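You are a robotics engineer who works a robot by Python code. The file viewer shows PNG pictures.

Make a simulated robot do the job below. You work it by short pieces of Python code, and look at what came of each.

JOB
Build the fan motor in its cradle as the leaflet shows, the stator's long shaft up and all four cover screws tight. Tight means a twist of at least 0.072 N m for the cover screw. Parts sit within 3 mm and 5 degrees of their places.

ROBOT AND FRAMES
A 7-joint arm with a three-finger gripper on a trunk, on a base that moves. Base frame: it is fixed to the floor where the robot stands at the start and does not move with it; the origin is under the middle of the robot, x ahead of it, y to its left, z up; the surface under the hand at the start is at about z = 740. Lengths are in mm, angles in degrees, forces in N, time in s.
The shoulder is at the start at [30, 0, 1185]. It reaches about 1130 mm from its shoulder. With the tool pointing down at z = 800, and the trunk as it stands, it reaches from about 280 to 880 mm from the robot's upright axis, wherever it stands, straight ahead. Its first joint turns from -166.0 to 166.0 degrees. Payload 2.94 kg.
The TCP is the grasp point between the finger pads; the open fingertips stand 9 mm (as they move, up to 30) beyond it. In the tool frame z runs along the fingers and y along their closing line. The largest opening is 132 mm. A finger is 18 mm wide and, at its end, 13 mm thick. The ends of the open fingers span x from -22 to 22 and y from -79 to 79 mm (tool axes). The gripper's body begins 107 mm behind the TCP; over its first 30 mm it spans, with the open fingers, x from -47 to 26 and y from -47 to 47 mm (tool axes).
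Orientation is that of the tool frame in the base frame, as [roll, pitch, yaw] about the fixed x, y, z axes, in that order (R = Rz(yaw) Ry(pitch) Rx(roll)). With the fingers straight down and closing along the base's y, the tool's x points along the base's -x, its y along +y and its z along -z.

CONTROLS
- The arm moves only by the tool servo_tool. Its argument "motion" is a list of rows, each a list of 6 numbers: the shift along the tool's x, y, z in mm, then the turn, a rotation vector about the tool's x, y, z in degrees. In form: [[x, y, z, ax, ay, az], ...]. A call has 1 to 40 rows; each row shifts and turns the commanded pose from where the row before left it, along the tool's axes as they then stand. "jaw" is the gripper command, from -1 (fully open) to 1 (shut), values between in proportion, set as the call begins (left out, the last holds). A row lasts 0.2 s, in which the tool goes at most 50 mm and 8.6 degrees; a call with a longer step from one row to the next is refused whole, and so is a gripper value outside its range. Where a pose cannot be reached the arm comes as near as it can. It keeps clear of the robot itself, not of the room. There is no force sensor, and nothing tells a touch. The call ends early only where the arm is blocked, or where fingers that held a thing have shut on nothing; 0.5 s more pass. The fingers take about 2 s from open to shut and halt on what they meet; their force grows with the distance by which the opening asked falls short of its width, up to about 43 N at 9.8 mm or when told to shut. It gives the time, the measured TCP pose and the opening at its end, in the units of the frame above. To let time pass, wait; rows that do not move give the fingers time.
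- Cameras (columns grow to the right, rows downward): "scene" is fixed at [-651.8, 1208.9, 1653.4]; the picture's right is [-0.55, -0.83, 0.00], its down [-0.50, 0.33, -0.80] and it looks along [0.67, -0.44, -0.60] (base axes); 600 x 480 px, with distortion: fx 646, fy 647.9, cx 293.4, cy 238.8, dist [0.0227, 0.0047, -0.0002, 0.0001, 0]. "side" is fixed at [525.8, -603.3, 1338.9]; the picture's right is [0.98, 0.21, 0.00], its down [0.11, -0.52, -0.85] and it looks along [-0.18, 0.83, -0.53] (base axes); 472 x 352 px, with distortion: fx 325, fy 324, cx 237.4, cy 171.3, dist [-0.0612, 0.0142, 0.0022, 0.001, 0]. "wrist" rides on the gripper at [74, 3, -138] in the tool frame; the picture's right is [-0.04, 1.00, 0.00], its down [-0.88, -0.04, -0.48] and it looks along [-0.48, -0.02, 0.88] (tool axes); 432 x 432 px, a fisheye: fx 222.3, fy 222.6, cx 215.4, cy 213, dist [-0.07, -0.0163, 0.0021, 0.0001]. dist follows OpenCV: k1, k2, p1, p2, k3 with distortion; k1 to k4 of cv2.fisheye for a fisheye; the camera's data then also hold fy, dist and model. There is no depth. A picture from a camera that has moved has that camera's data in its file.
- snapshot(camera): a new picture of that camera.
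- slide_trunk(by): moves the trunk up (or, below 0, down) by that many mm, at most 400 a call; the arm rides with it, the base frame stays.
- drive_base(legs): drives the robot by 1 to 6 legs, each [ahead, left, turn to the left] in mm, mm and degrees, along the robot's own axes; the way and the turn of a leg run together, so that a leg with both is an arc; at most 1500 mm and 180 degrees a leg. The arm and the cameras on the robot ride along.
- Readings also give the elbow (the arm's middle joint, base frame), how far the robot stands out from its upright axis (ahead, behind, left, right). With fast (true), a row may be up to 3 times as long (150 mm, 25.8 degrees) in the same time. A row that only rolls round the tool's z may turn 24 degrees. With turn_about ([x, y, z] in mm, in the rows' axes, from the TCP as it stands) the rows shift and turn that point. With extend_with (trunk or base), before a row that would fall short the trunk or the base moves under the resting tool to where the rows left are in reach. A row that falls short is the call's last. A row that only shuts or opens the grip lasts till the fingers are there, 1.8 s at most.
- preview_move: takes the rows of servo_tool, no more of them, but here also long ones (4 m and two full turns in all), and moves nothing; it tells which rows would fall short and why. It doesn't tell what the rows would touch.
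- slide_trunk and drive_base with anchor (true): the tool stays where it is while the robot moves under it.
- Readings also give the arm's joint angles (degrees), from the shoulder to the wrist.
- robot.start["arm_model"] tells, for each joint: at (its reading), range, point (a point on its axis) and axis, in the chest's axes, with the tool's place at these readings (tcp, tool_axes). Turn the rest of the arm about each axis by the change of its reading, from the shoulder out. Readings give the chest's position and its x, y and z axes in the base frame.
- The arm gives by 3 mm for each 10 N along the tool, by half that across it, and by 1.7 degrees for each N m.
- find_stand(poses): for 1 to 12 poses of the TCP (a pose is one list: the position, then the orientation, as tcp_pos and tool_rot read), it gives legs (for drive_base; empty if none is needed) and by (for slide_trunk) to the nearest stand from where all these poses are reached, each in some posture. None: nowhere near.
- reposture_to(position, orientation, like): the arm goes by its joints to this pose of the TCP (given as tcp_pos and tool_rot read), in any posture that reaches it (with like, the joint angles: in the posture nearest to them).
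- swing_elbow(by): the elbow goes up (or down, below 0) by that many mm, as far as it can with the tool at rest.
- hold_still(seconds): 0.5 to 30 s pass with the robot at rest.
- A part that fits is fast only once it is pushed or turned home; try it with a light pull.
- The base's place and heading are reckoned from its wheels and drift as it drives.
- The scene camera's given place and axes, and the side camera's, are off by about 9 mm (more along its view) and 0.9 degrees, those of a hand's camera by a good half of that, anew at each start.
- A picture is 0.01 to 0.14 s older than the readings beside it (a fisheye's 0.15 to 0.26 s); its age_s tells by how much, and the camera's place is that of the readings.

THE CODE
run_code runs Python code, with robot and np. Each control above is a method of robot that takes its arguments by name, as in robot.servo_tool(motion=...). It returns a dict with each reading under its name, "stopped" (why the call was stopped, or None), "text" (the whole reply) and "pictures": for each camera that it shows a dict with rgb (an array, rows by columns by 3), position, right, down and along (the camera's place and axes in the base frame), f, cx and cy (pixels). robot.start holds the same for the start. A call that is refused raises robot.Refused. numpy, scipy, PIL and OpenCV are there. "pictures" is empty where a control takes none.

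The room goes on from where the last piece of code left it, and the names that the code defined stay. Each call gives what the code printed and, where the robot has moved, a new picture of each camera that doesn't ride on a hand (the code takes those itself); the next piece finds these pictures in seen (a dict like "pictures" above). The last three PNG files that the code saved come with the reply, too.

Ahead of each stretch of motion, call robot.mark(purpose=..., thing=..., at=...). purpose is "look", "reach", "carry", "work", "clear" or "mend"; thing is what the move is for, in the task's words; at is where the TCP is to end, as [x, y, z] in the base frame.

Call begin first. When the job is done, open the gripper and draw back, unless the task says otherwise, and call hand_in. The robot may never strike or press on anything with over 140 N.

Request:
begin()

```text
The code runs in /workdir/runs/start0.
t: 0.0
tcp_pos: [226.8, 444.7, 1050.1]
tool_rot: [-179.9, 0.0, -180.0]
gripper_width: 131.9
joint angles: [-66.1, 3.5, 25.7, 105.8, 0.0, 44.9, 66.1]
elbow: [94.7, 145.4, 1585.9]
trunk travel left (down, up): [-248.0, 292.0]
robot x, y, heading: [0.5, 0.6, -0.1]
stands out: [286.0, 270.0, 533.0, 270.0]
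chest position: [2.0, 5.1, 1183.1]
chest axes: [[1.0, 0.0, -0.0019], [0.0, 1.0, -0.004], [0.0019, 0.004, 1.0]]
at 0 s; pictures: scene, side
```

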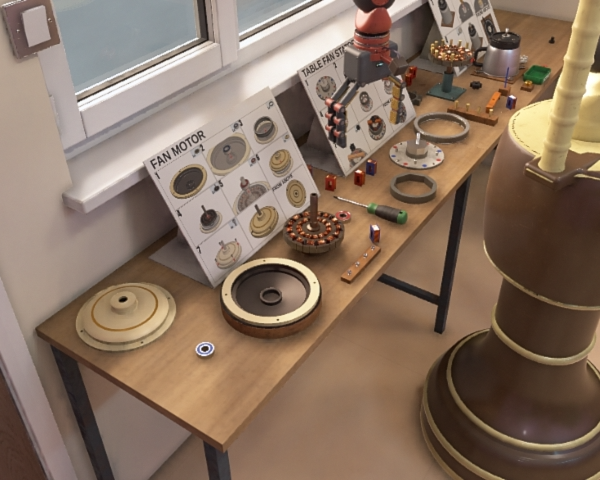

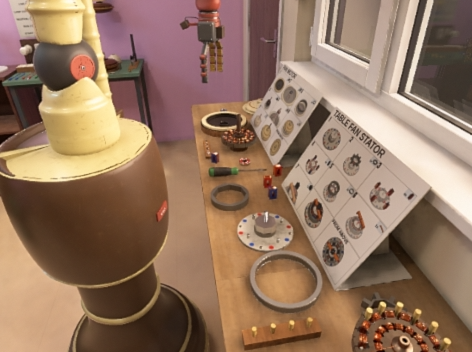

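```python
import cv2, json
from PIL import Image
for k,v in robot.start.items():
    if k not in('pictures',): print(k, v)
def save(p,name,crop=None,s=3):
    im=p['rgb'] if isinstance(p,dict) else p
    if crop: im=im[crop[1]:crop[3],crop[0]:crop[2]]
    im=cv2.resize(np.ascontiguousarray(im),None,fx=s,fy=s,interpolation=cv2.INTER_CUBIC)
    Image.fromarray(im).save(name)
r=robot.snapshot(camera='wrist'); w=r['pictures']['wrist']
print({k:v for k,v in w.items() if k!='rgb'})
sc=robot.snapshot(camera='scene')['pictures']['scene']
print({k:v for k,v in sc.items() if k!='rgb'})
save(w,'w.png',s=2)
save(sc,'a.png',(130,80,330,290),5)
save(sc,'b.png',(180,150,440,380),4)
```

```text
stopped None
text t: 0.0
tcp_pos: [226.8, 444.7, 1050.1]
tool_rot: [-179.9, 0.0, -180.0]
gripper_width: 131.9
joint angles: [-66.1, 3.5, 25.7, 105.8, 0.0, 44.9, 66.1]
elbow: [94.7, 145.4, 1585.9]
trunk travel left (down, up): [-248.0, 292.0]
robot x, y, heading: [0.5, 0.6, -0.1]
stands out: [286.0, 270.0, 533.0, 270.0]
chest position: [2.0, 5.1, 1183.1]
chest axes: [[1.0, 0.0, -0.0019], [0.0, 1.0, -0.004], [0.0019, 0.004, 1.0]]
t 0.0
tcp_pos [226.8, 444.7, 1050.1]
tool_rot [-179.9, 0.0, -180.0]
gripper_width 131.9
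joint angles [-66.1, 3.5, 25.7, 105.8, 0.0, 44.9, 66.1]
elbow [94.7, 145.4, 1585.9]
trunk travel left (down, up) [-248.0, 292.0]
robot x, y, heading [0.5, 0.6, -0.1]
stands out [286.0, 270.0, 533.0, 270.0]
chest position [2.0, 5.1, 1183.1]
chest axes [[1.0, 0.0, -0.0019], [0.0, 1.0, -0.004], [0.0019, 0.004, 1.0]]
arm_model {'at': [-66.12, 3.48, 25.66, 105.81, 0.03, 44.87, 66.09], 'range': [[-164.0, 164.0], [-84.0, 118.0], [-26.0, 95.0], [2.0, 147.0], [-164.0, 164.0], [-115.0, 115.0], [-172.0, 172.0]], 'point': [[28.1, -4.0, -176.9], [27.8, -4.7, 1.1], [32.9, 6.8, 224.4], [91.3, 138.9, 400.1], [141.2, 251.4, 336.7], [222.0, 433.9, 139.2], [222.2, 434.3, 69.2]], 'axis': [[0.0019, 0.004, -1.0], [-0.9144, 0.4049, -0.0001], [-0.9144, 0.4049, -0.0001], [-0.9144, 0.4049, -0.0001], [0.2878, 0.6499, -0.7034], [-0.9142, 0.4052, 0.0002], [0.0028, 0.0069, -1.0]], 'slides': [False, False, False, False, False, False, False], 'tcp': [222.7, 435.7, -128.8], 'tool_axes': [[-1.0, -0.0001, -0.0028], [-0.0001, 1.0, 0.0069], [0.0028, 0.0069, -1.0]]}
{'position': array([ 153.1,  447.2, 1188. ]), 'right': array([ 4.290e-02,  9.991e-01, -2.000e-04]), 'down': array([ 0.8788, -0.0377,  0.4756]), 'along': array([ 0.4751, -0.0205, -0.8796]), 'f': 222.3, 'cx': 215.4, 'cy': 213.0, 'fy': 222.6, 'dist': array([-0.07  , -0.0163,  0.0021,  0.0001]), 'model': 'fisheye', 'age_s': 0.211}
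{'position': array([-651.8, 1208.9, 1653.4]), 'right': array([-0.5541, -0.8324,  0.    ]), 'down': array([-0.4987,  0.332 , -0.8006]), 'along': array([ 0.6665, -0.4437, -0.5991]), 'f': 646.0, 'cx': 293.4, 'cy': 238.8, 'fy': 647.9, 'dist': array([ 0.0227,  0.0047, -0.0002,  0.0001,  0.    ]), 'model': 'radial', 'age_s': 0.047}
at 0 s; pictures: w.png, a.png, b.png
```

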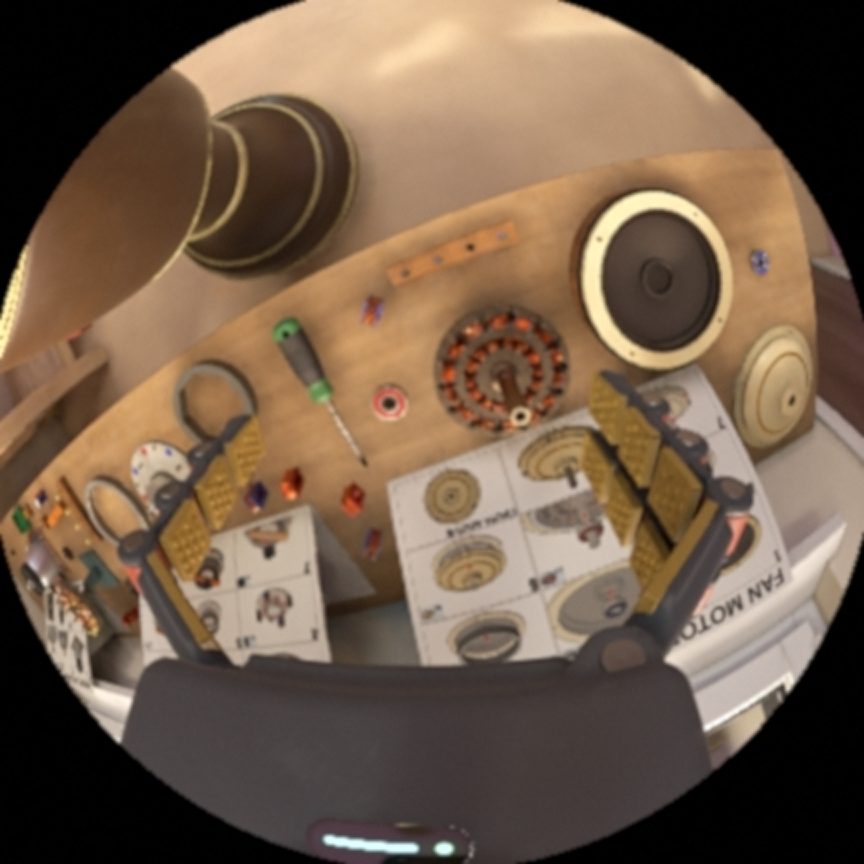

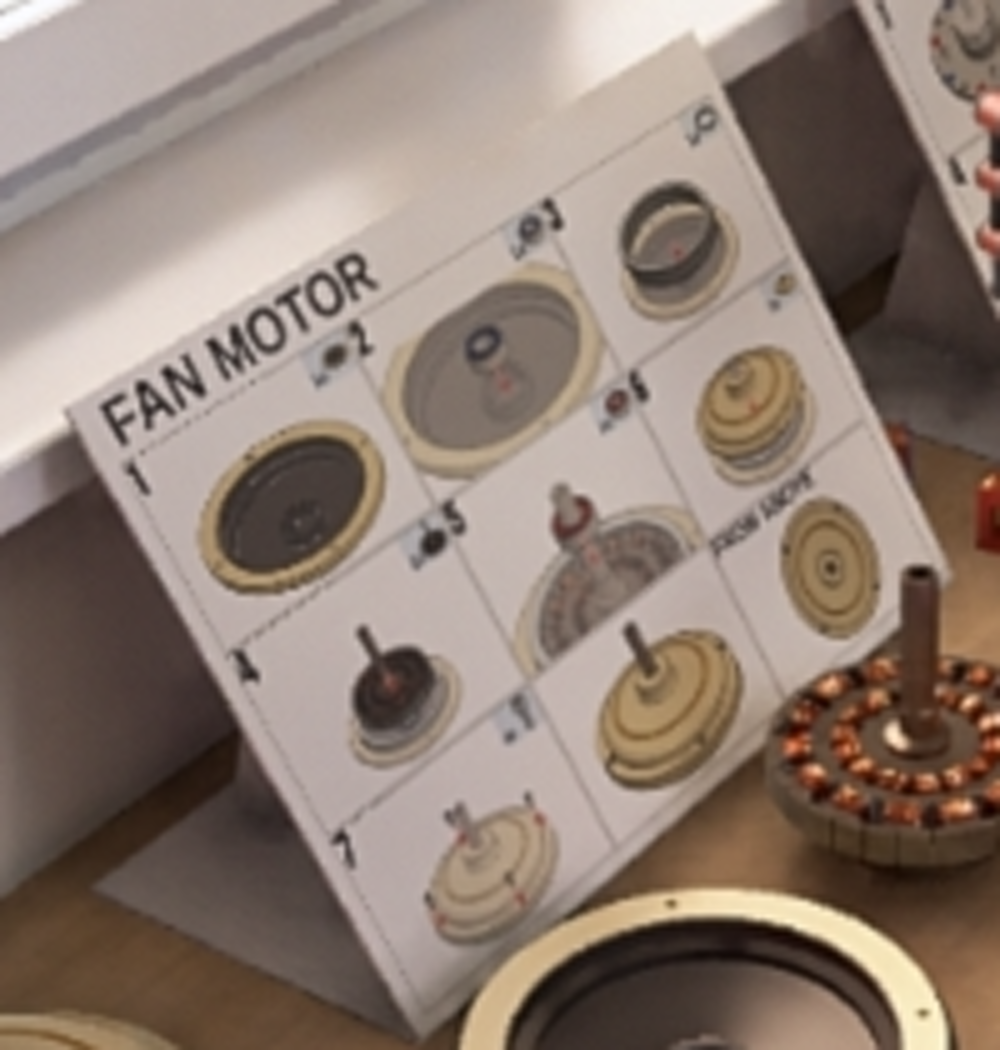

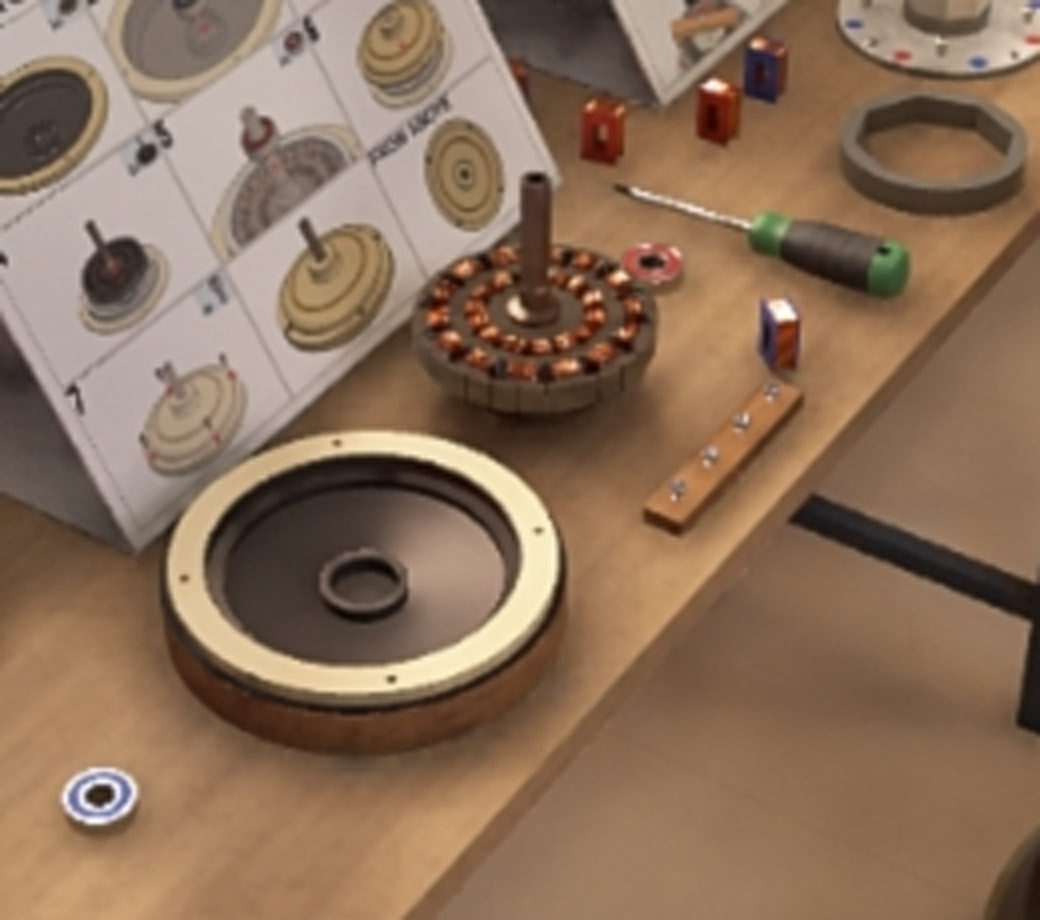

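```python
from scipy.spatial.transform import Rotation as Rot
from scipy.optimize import least_squares
np.set_printoptions(precision=2,suppress=True,linewidth=150)
def Kof(p): return np.array([[p['f'],0,p['cx']],[0,p.get('fy',p['f']),p['cy']],[0,0,1.]])
def Rof(p):
    M=np.array([p['right'],p['down'],p['along']],float)
    U,_,V=np.linalg.svd(M); return U@V
def proj(p,X):
    X=np.atleast_2d(np.asarray(X,float)); c=(X-np.asarray(p['position']))@Rof(p).T
    d=p['dist']
    if p['model']=='fisheye':
        r=np.hypot(c[:,0],c[:,1]); th=np.arctan2(r,c[:,2]); td=th*(1+d[0]*th**2+d[1]*th**4+d[2]*th**6+d[3]*th**8)
        s=td/np.maximum(r,1e-9); x=c[:,0]*s; y=c[:,1]*s
    else:
        a=c[:,0]/c[:,2]; b=c[:,1]/c[:,2]; r2=a*a+b*b; k=1+d[0]*r2+d[1]*r2**2+d[4]*r2**3
        x=a*k+2*d[2]*a*b+d[3]*(r2+2*a*a); y=b*k+d[2]*(r2+2*b*b)+2*d[3]*a*b
    return np.c_[p['f']*x+p['cx'],p['fy']*y+p['cy']]
def ray(p,uv):
    uv=np.asarray(uv,float).reshape(-1,2); d=np.asarray(p['dist'],float)
    if p['model']=='fisheye':
        x=(uv[:,0]-p['cx'])/p['f']; y=(uv[:,1]-p['cy'])/p['fy']; td=np.hypot(x,y); th=td.copy()
        for _ in range(30):
            f=th*(1+d[0]*th**2+d[1]*th**4+d[2]*th**6+d[3]*th**8)-td
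            th-=f/(1+3*d[0]*th**2+5*d[1]*th**4+7*d[2]*th**6+9*d[3]*th**8)
        s=np.sin(th)/np.maximum(td,1e-9); c=np.c_[x*s,y*s,np.cos(th)]
    else:
        n=cv2.undistortPoints(uv.reshape(-1,1,2),Kof(p),d).reshape(-1,2); c=np.c_[n,np.ones(len(n))]; c/=np.linalg.norm(c,axis=1)[:,None]
    return c@Rof(p)
def onz(p,uv,z):
    d=ray(p,uv); o=np.asarray(p['position'],float); X=o+d*((z-o[2])/d[:,2])[:,None]
    return X[0] if len(X)==1 else X
def tri(obs):
    A=np.zeros((3,3));b=np.zeros(3)
    for p,uv in obs:
        d=ray(p,uv)[0]; M=np.eye(3)-np.outer(d,d); A+=M; b+=M@np.asarray(p['position'])
    X=np.linalg.solve(A,b)
    return X,[ (proj(p,X)[0]-uv).round(1) for p,uv in obs]
def ortho(p,c,half,z,res=0.25,name=None,grid=10):
    # top view: x to the right, y up
    hx,hy=(half,half) if np.isscalar(half) else half
    xs=np.arange(-hx,hx,res)+c[0]; ys=c[1]-np.arange(-hy,hy,res)
    X,Y=np.meshgrid(xs,ys); uv=proj(p,np.c_[X.ravel(),Y.ravel(),np.full(X.size,z)]).astype(np.float32)
    im=cv2.remap(p['rgb'],uv[:,0].reshape(X.shape),uv[:,1].reshape(X.shape),cv2.INTER_CUBIC)
    if grid:
        for gx in np.arange(np.ceil(xs[0]/grid)*grid,xs[-1],grid):
            u=int(round((gx-xs[0])/res)); cv2.line(im,(u,0),(u,8),(0,255,255),1); cv2.putText(im,'%d'%gx,(u-12,20),0,0.35,(0,255,255),1)
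            for gy in np.arange(np.ceil(ys[-1]/grid)*grid,ys[0],grid):
                v=int(round((ys[0]-gy)/res)); cv2.circle(im,(u,v),1,(0,255,255),-1)
        for gy in np.arange(np.ceil(ys[-1]/grid)*grid,ys[0],grid):
            v=int(round((ys[0]-gy)/res)); cv2.putText(im,'%d'%gy,(2,v+4),0,0.35,(0,255,255),1)
    if name: Image.fromarray(im).save(name)
    return im
def zoom(p,crop,s,name=None,step=10,pts=None):
    im=p['rgb'][crop[1]:crop[3],crop[0]:crop[2]]
    im=cv2.resize(np.ascontiguousarray(im),None,fx=s,fy=s,interpolation=cv2.INTER_CUBIC)
    for u in range(-(-crop[0]//step)*step,crop[2],step):
        x=int((u-crop[0]+.5)*s); cv2.line(im,(x,0),(x,8),(0,255,255),1); cv2.putText(im,str(u),(x-12,20),0,0.35,(0,255,255),1)
    for v in range(-(-crop[1]//step)*step,crop[3],step):
        y=int((v-crop[1]+.5)*s); cv2.line(im,(0,y),(8,y),(0,255,255),1); cv2.putText(im,str(v),(10,y+4),0,0.35,(0,255,255),1)
    if pts is not None:
        for u,v in np.atleast_2d(pts):
            cv2.circle(im,(int(round((u-crop[0]+.5)*s-.5)),int(round((v-crop[1]+.5)*s-.5))),1,(0,255,0),-1)
    if name: Image.fromarray(im).save(name)
    return im
def snap(c,n=1):
    ps=[robot.snapshot(camera=c)['pictures'][c] for _ in range(n)]
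    p=dict(ps[-1]); 
    if n>1: p['rgb']=np.mean([q['rgb'].astype(float) for q in ps],0).round().astype(np.uint8)
    return p
a=snap('scene');b=snap('scene'); print(np.abs(a['rgb'].astype(int)-b['rgb']).mean())
sc0=snap('scene',4); sd0=snap('side',4); w0=snap('wrist',4)
zoom(sd0,(180,90,400,352),4,'a.png',20)
zoom(sc0,(370,20,570,220),5,'b.png',20)
ortho(w0,(120,480),(420,380),745,0.8,'c.png',50)
```

```text
0.8021990740740741
at 0 s; pictures: a.png, b.png, c.png
```

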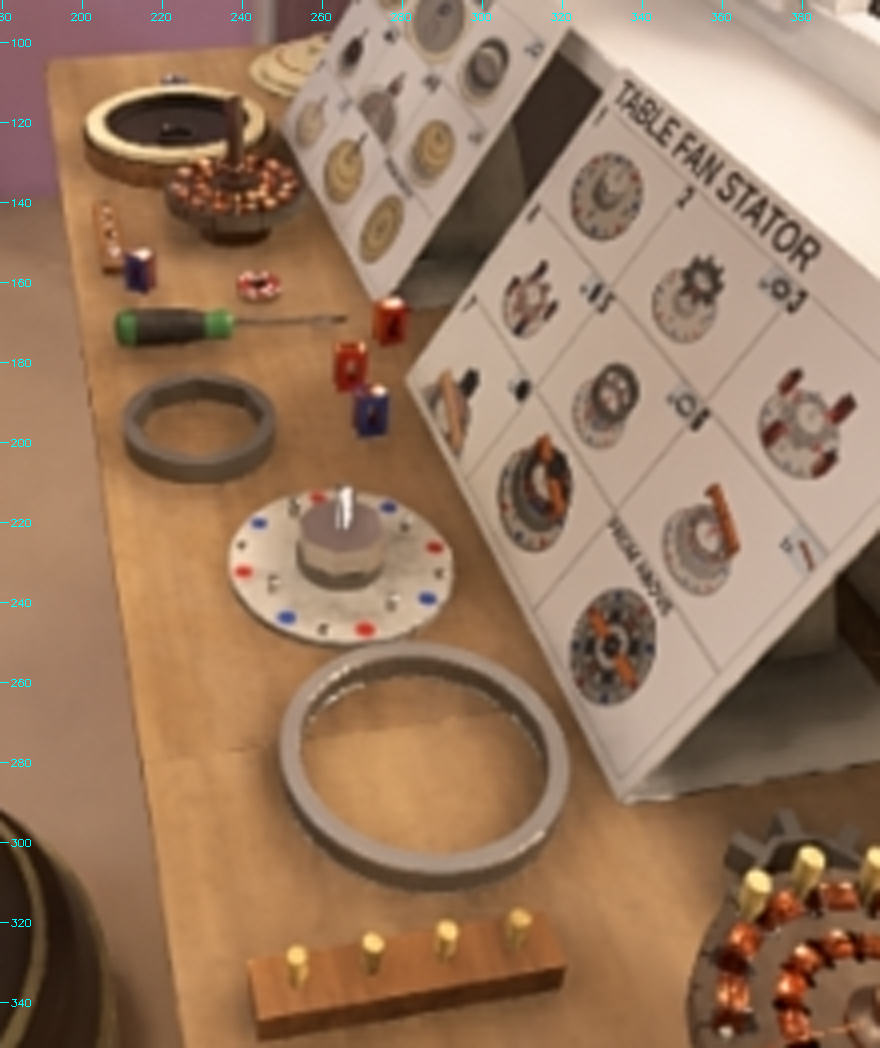

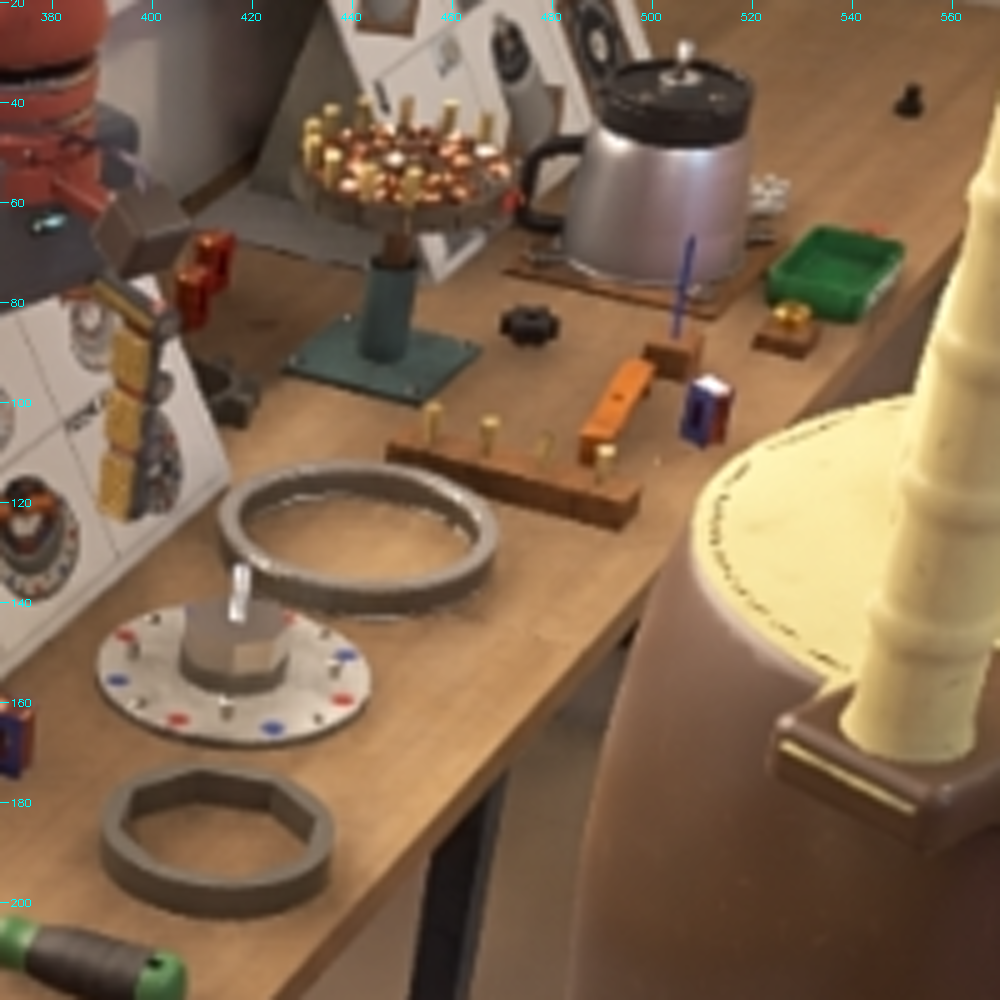

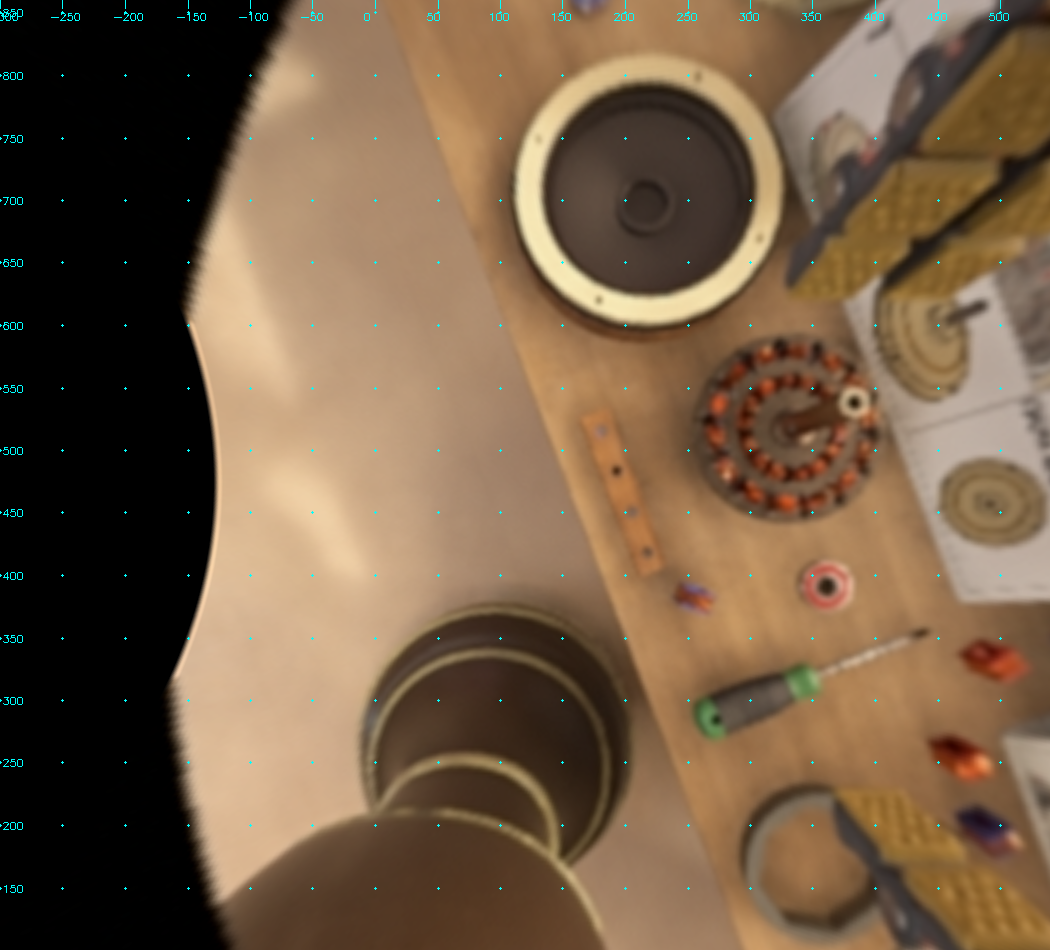

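```python
zoom(sc0,(65,245,335,370),5,'a.png',10)
zoom(sc0,(270,160,420,290),7,'b.png',10)
zoom(w0,(125,85,415,255),5,'c.png',10)
```

```text
at 0 s; pictures: a.png, b.png, c.png
```

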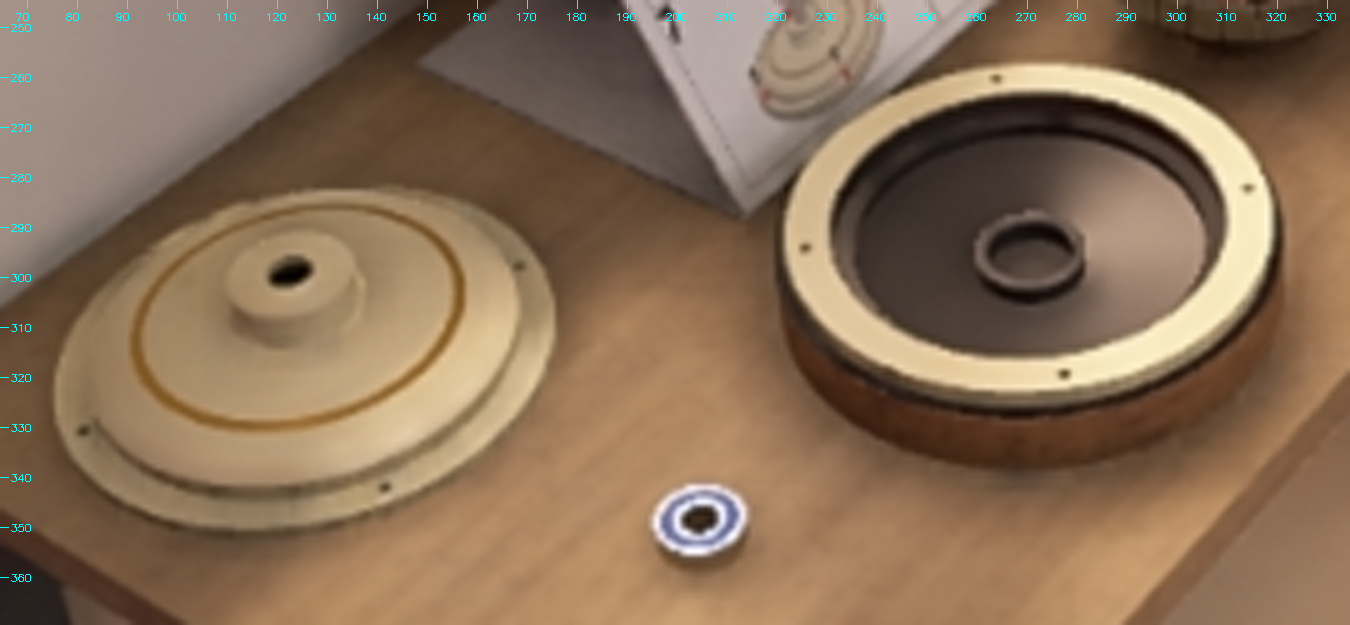

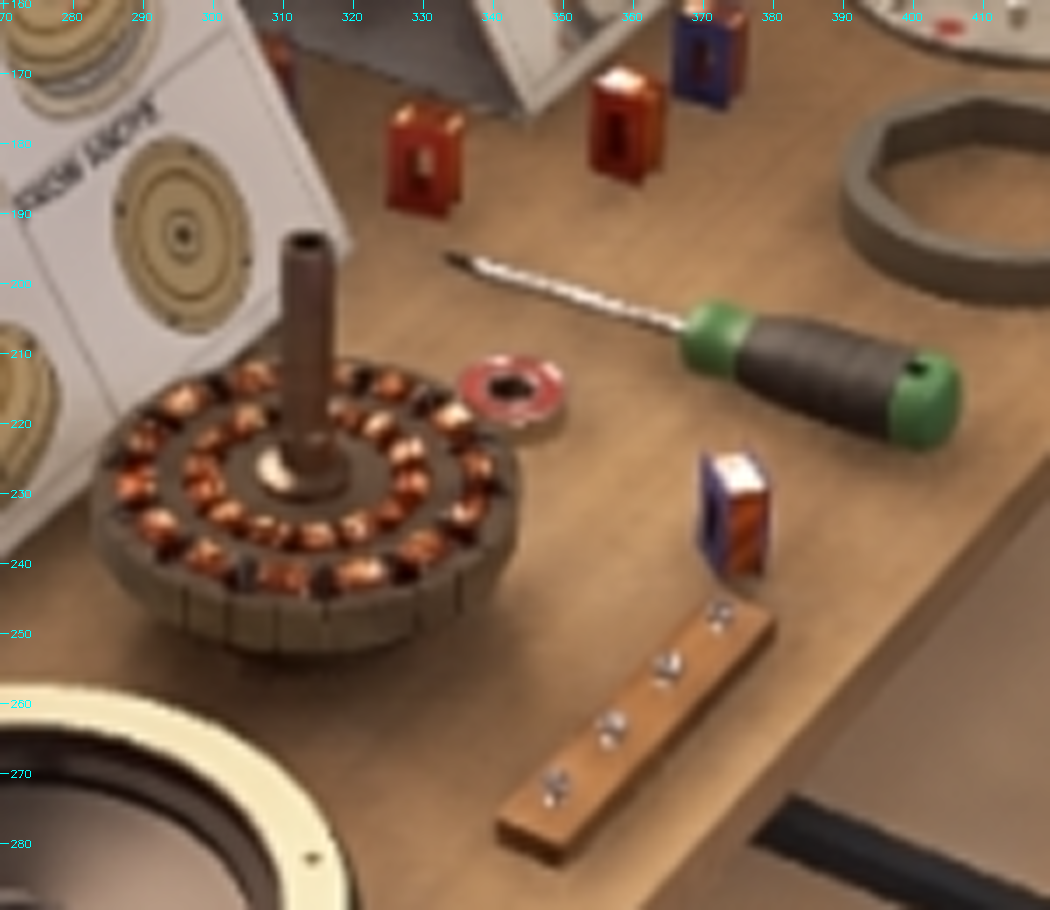

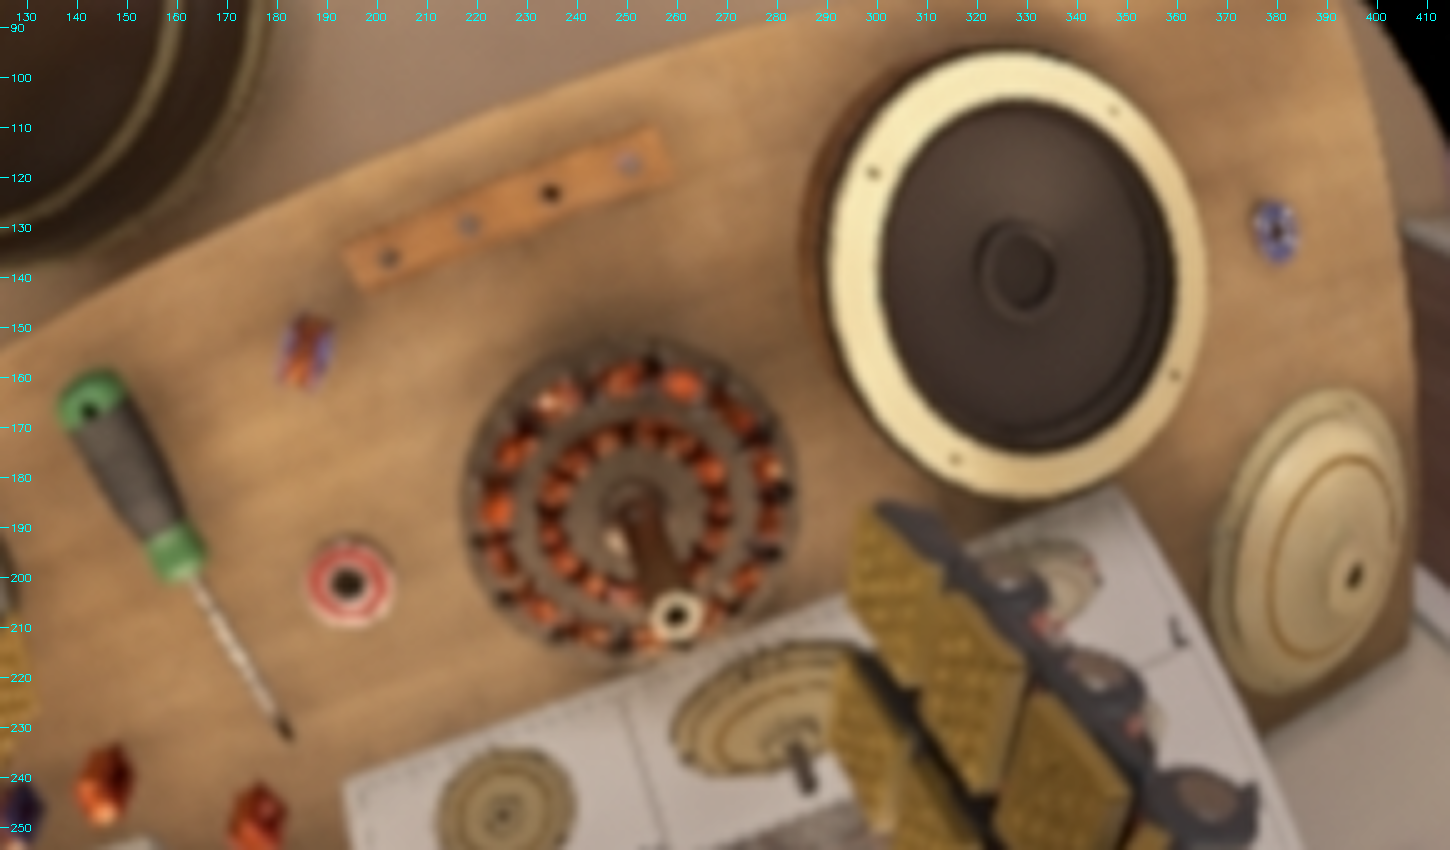

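```python
def Z(crop,s): return lambda x,y: np.array([crop[0]+(x+.5)/s-.5,crop[1]+(y+.5)/s-.5])
A=Z((65,245),5);B=Z((270,160),7);C=Z((125,85),5);D=Z((180,90),4);E=Z((370,20),5)
P={
'h_a':dict(sc=A(996,78),w=C(955,459)),
'h_b':dict(sc=A(1248,188),w=C(873,173)),
'h_c':dict(sc=A(1064,374),w=C(1113,111)),
'h_d':dict(sc=A(805,247),w=C(1175,376)),
'blue':dict(sc=A(700,519),w=C(1277,231),sd=D(174,78)),
'red':dict(sc=B(511,387),w=C(348,584),sd=D(258,282)),
'covtop':dict(sc=A(290,271),w=C(1355,576)),
'shaft':dict(sc=B(308,241),w=C(676,615),sd=D(234,97)),
's1':dict(sc=B(556,783),w=C(629,163)),
's2':dict(sc=B(612,724),w=C(550,193)),
's3':dict(sc=B(667,666),w=C(469,225)),
's4':dict(sc=B(720,610),w=C(389,258)),
'tip':dict(sc=B(444,257),w=C(291,742),sd=D(347,319)),
'hh':dict(sc=B(916,368),w=C(89,411)),
'seat':dict(sc=A(1029,251),w=C(1020,268)),
'lf1':dict(sc=B(353,247),w=C(342,784),sd=D(375,300)),
'lf2':dict(sc=A(745,215),w=C(1121,485)),
'pin':dict(sc=E(241,567),sd=D(346,488)),
'g1':dict(sc=E(434,408),sd=D(518,919)),
'g2':dict(sc=E(490,423),sd=D(446,930)),
'g4':dict(sc=E(606,452),sd=D(296,956)),
'lf3':dict(sc=B(528,118),sd=D(405,378)),
'lf4':dict(sc=E(231,476),sd=D(625,800)),
}
cams=dict(sc=sc0,w=w0,sd=sd0)
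for k,o in P.items():
    print(k,*tri([(cams[c],uv) for c,uv in o.items()]))
zoom(sc0,(300,0,420,160),6,'a.png',10)
zoom(sd0,(170,0,250,100),9,'b.png',10)
```

```text
h_a [297.03 654.64 774.65] [array([-0., -0.]), array([-0., -0.])]
h_b [176.12 607.12 776.32] [array([-0.5, -0.2]), array([-0.4, -0.5])]
h_c [130.39 728.3  772.19] [array([-1.1, -0.6]), array([-0.7, -0.9])]
h_d [250.7  776.09 772.44] [array([-0.6, -0.5]), array([-0.3, -0.6])]
blue [153.49 866.97 751.36] [array([ 3.8, -0.3]), array([ 0.6, -5.8]), array([4.1, 0. ])]
red [346.83 392.35 759.99] [array([3.1, 1.6]), array([-0.6, -3.1]), array([ 3.7, -1.8])]
covtop [350.67 957.66 777.3 ] [array([-1. , -1.3]), array([-0.4, -1. ])]
shaft [300.86 510.02 886.92] [array([4.6, 1.7]), array([ 0.8, -4.9]), array([ 4. , -1.8])]
s1 [178.78 512.46 759.63] [array([-0.4, -0.1]), array([-0.3, -0.3])]
s2 [190.75 481.39 761.03] [array([-0.4, -0.1]), array([-0.4, -0.3])]
s3 [202.61 450.01 762.61] [array([-0.4, -0.1]), array([-0.4, -0.3])]
s4 [214.1  419.05 764.44] [array([-0.4, -0.1]), array([-0.3, -0.3])]
tip [431.35 357.8  753.96] [array([3.1, 1.9]), array([-0.3, -2.3]), array([ 3.6, -2.1])]
hh [260.64 298.42 786.15] [array([-0.5,  0. ]), array([-0.5, -0.3])]
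seat [213.34 690.64 754.52] [array([-0.1, -0. ]), array([-0., -0.])]
lf1 [451.56 383.1  759.31] [array([3.4, 1. ]), array([ 0.7, -2.6]), array([ 3.4, -1.6])]
lf2 [316.7  772.34 741.29] [array([-1. , -0.9]), array([-0.5, -1. ])]
pin [469.42  43.69 821.85] [array([3.6, 2.6]), array([ 4.1, -2.5])]
g1 [ 587.8  -224.45  800.98] [array([3.2, 2.1]), array([ 5.5, -3.1])]
g2 [ 555.23 -237.87  801.32] [array([3.1, 1.8]), array([ 5.1, -2.8])]
g4 [ 490.25 -266.37  802.15] [array([2.9, 1.3]), array([ 4.8, -2.3])]
lf3 [486.79 276.48 753.7 ] [array([3.2, 2.9]), array([ 2.9, -2. ])]
lf4 [ 644.41 -114.93  762.33] [array([2.7, 2.2]), array([ 4.2, -2.6])]
at 0 s; pictures: a.png, b.png
```

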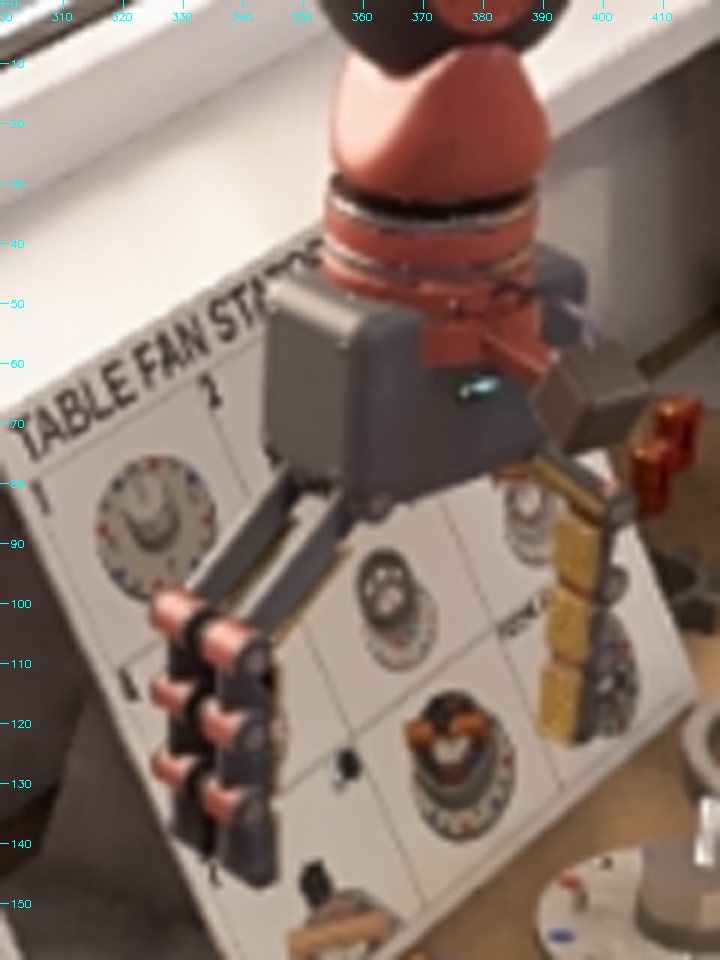

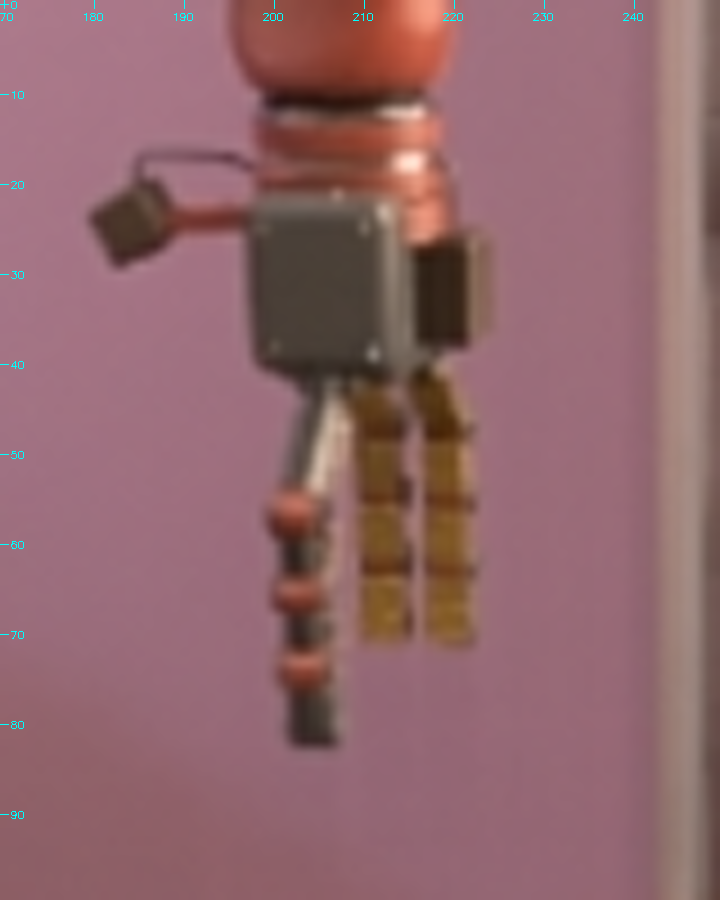

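```python
poses=[[153,867,770,180,0,180],[213,691,900,180,0,180],[520,-30,775,180,0,180],[350,958,795,180,0,200],[350,958,900,180,0,200],[214,419,780,180,0,180]]
print(robot.find_stand(poses=poses))
print('edge',onz(sc0,[(223,446),(330,326),(420,227),(37,329)],741))
print('edge w',onz(w0,[C(0,350),C(400,165),C(800,8)],745))
zoom(sc0,(0,60,340,480),3,'a.png',20)
zoom(sd0,(230,30,472,230),4,'b.png',20)
```

```text
{'stopped': None, 'text': 'legs: [[-75.0, 375.0, 0.0]]\nby: -100.0', 'legs': [[-75.0, 375.0, 0.0]], 'by': -100.0, 'pictures': {}}
edge [[ -45.75  944.9   741.  ]
 [  81.41  632.99  741.  ]
 [ 233.3   252.58  741.  ]
 [ 397.07 1120.85  741.  ]]
edge w [[239.98 245.88 745.  ]
 [179.07 424.8  745.  ]
 [108.27 588.77 745.  ]]
at 0 s; pictures: scene, side, a.png, b.png
```

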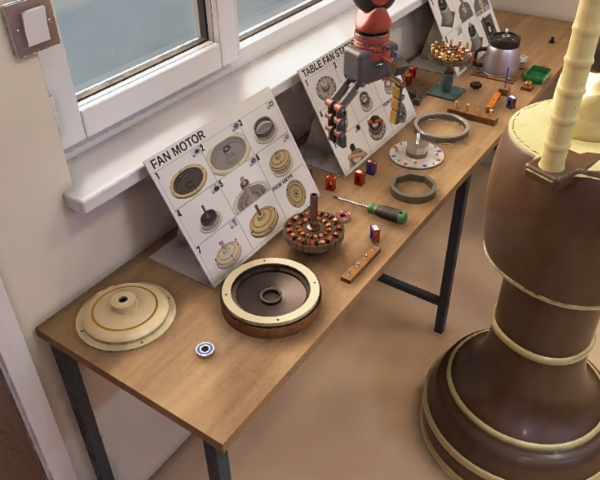

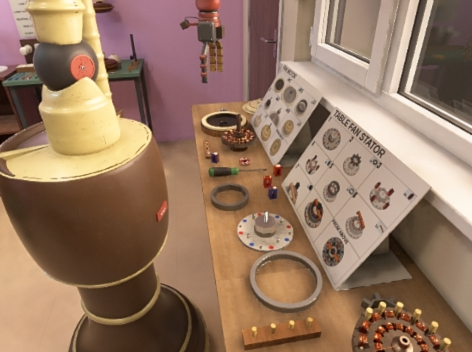

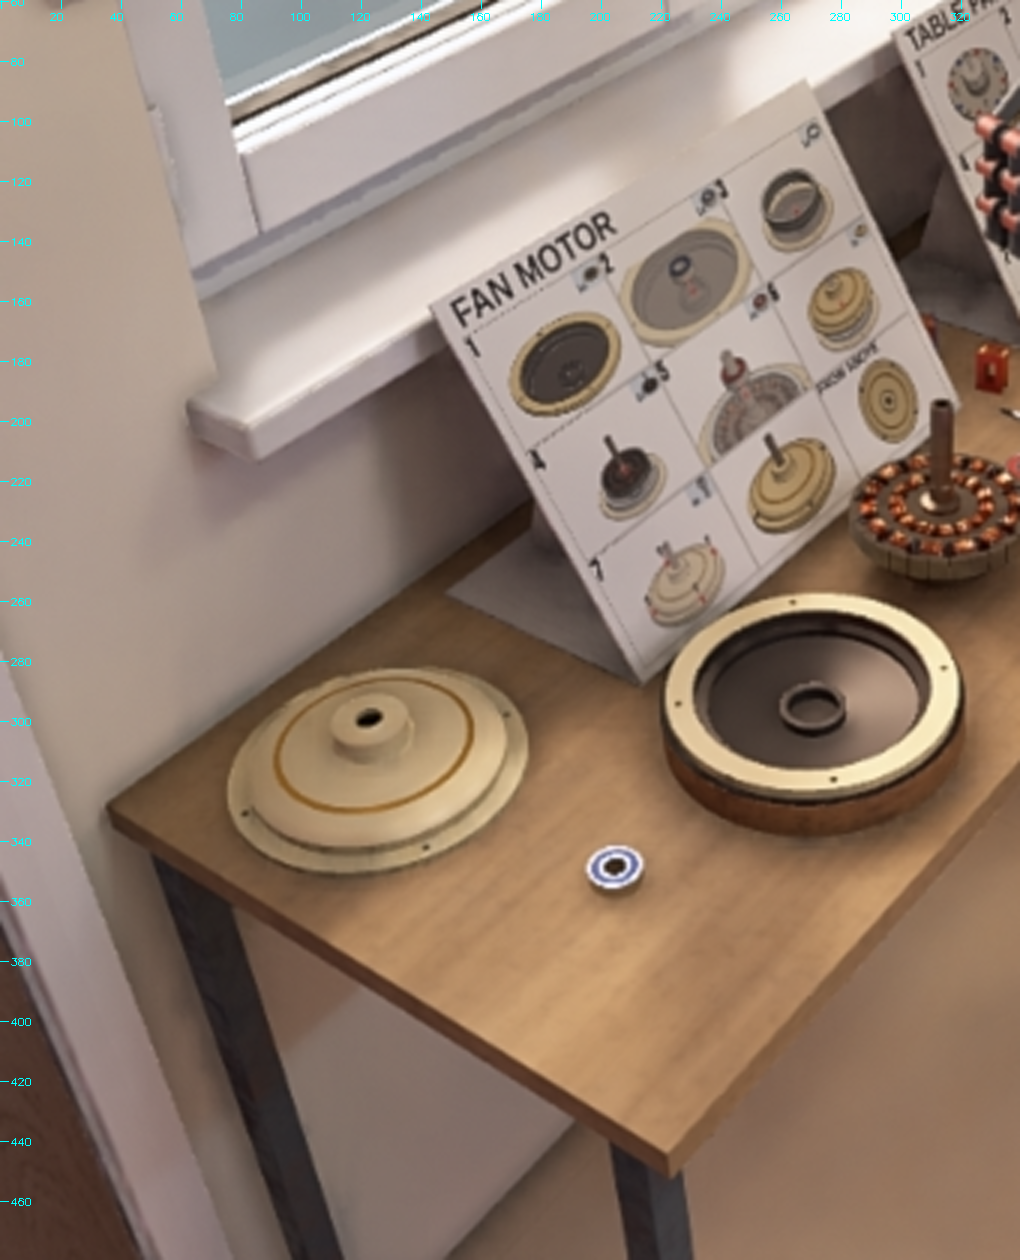

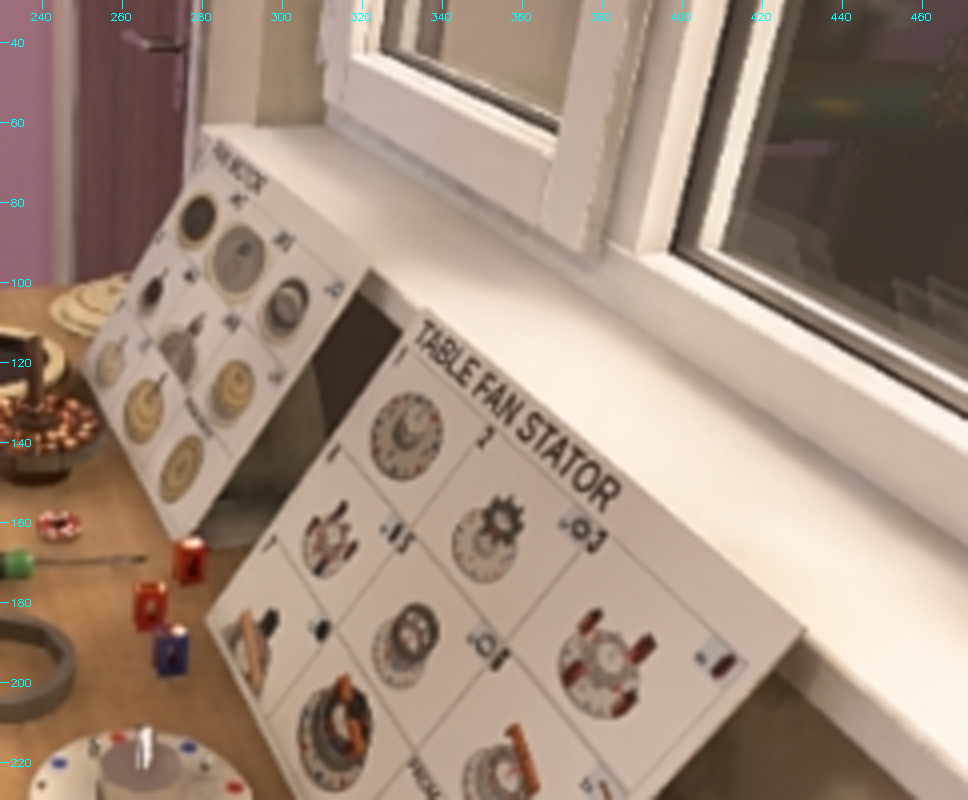

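```python
LOG=[]
def Rm(r): return Rot.from_euler('xyz',r['tool_rot'],degrees=True).as_matrix()
def show(r):
    print('t',r['t'],'pos',r['tcp_pos'],'rot',r['tool_rot'],'w',r['gripper_width'],'q',r['joint angles'],'stopped',r['stopped'])
V={}
def look(name,r,n=3):
    V[name]=dict(w=snap('wrist',n),sc=snap('scene',n),sd=snap('side',n),p=np.array(r['tcp_pos'],float),R=Rm(r),width=r['gripper_width'],r={k:v for k,v in r.items() if k!='pictures'})
    return V[name]
V['v0']=dict(w=w0,sc=sc0,sd=sd0,p=np.array(robot.start['tcp_pos']),R=Rm(robot.start),width=131.9)
robot.mark(purpose='reach',thing='blue bearing',at=[110,721,1050])
r=robot.drive_base(legs=[[-117,276,0]])
print(r['text'])
v=look('v1',r)
save(v['w'],'w.png',s=2.5)
print(robot.snapshot(camera='wrist').keys())
```

```text
t: 2.8
tcp_pos: [106.3, 727.4, 1050.4]
tool_rot: [179.9, -0.1, -179.7]
gripper_width: 131.9
joint angles: [-66.0, 3.4, 25.6, 105.9, 0.1, 45.0, 66.0]
elbow: [-23.2, 427.6, 1583.4]
trunk travel left (down, up): [-248.0, 292.0]
robot x, y, heading: [-117.3, 282.5, 0.2]
stands out: [287.0, 271.0, 531.0, 270.0]
chest position: [-116.6, 288.0, 1184.1]
chest axes: [[1.0, 0.0052, -0.002], [-0.0052, 1.0, -0.0031], [0.002, 0.0031, 1.0]]
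dict_keys(['stopped', 'text', 'taken', 'pictures'])
at 3 s; pictures: scene, side, w.png
```

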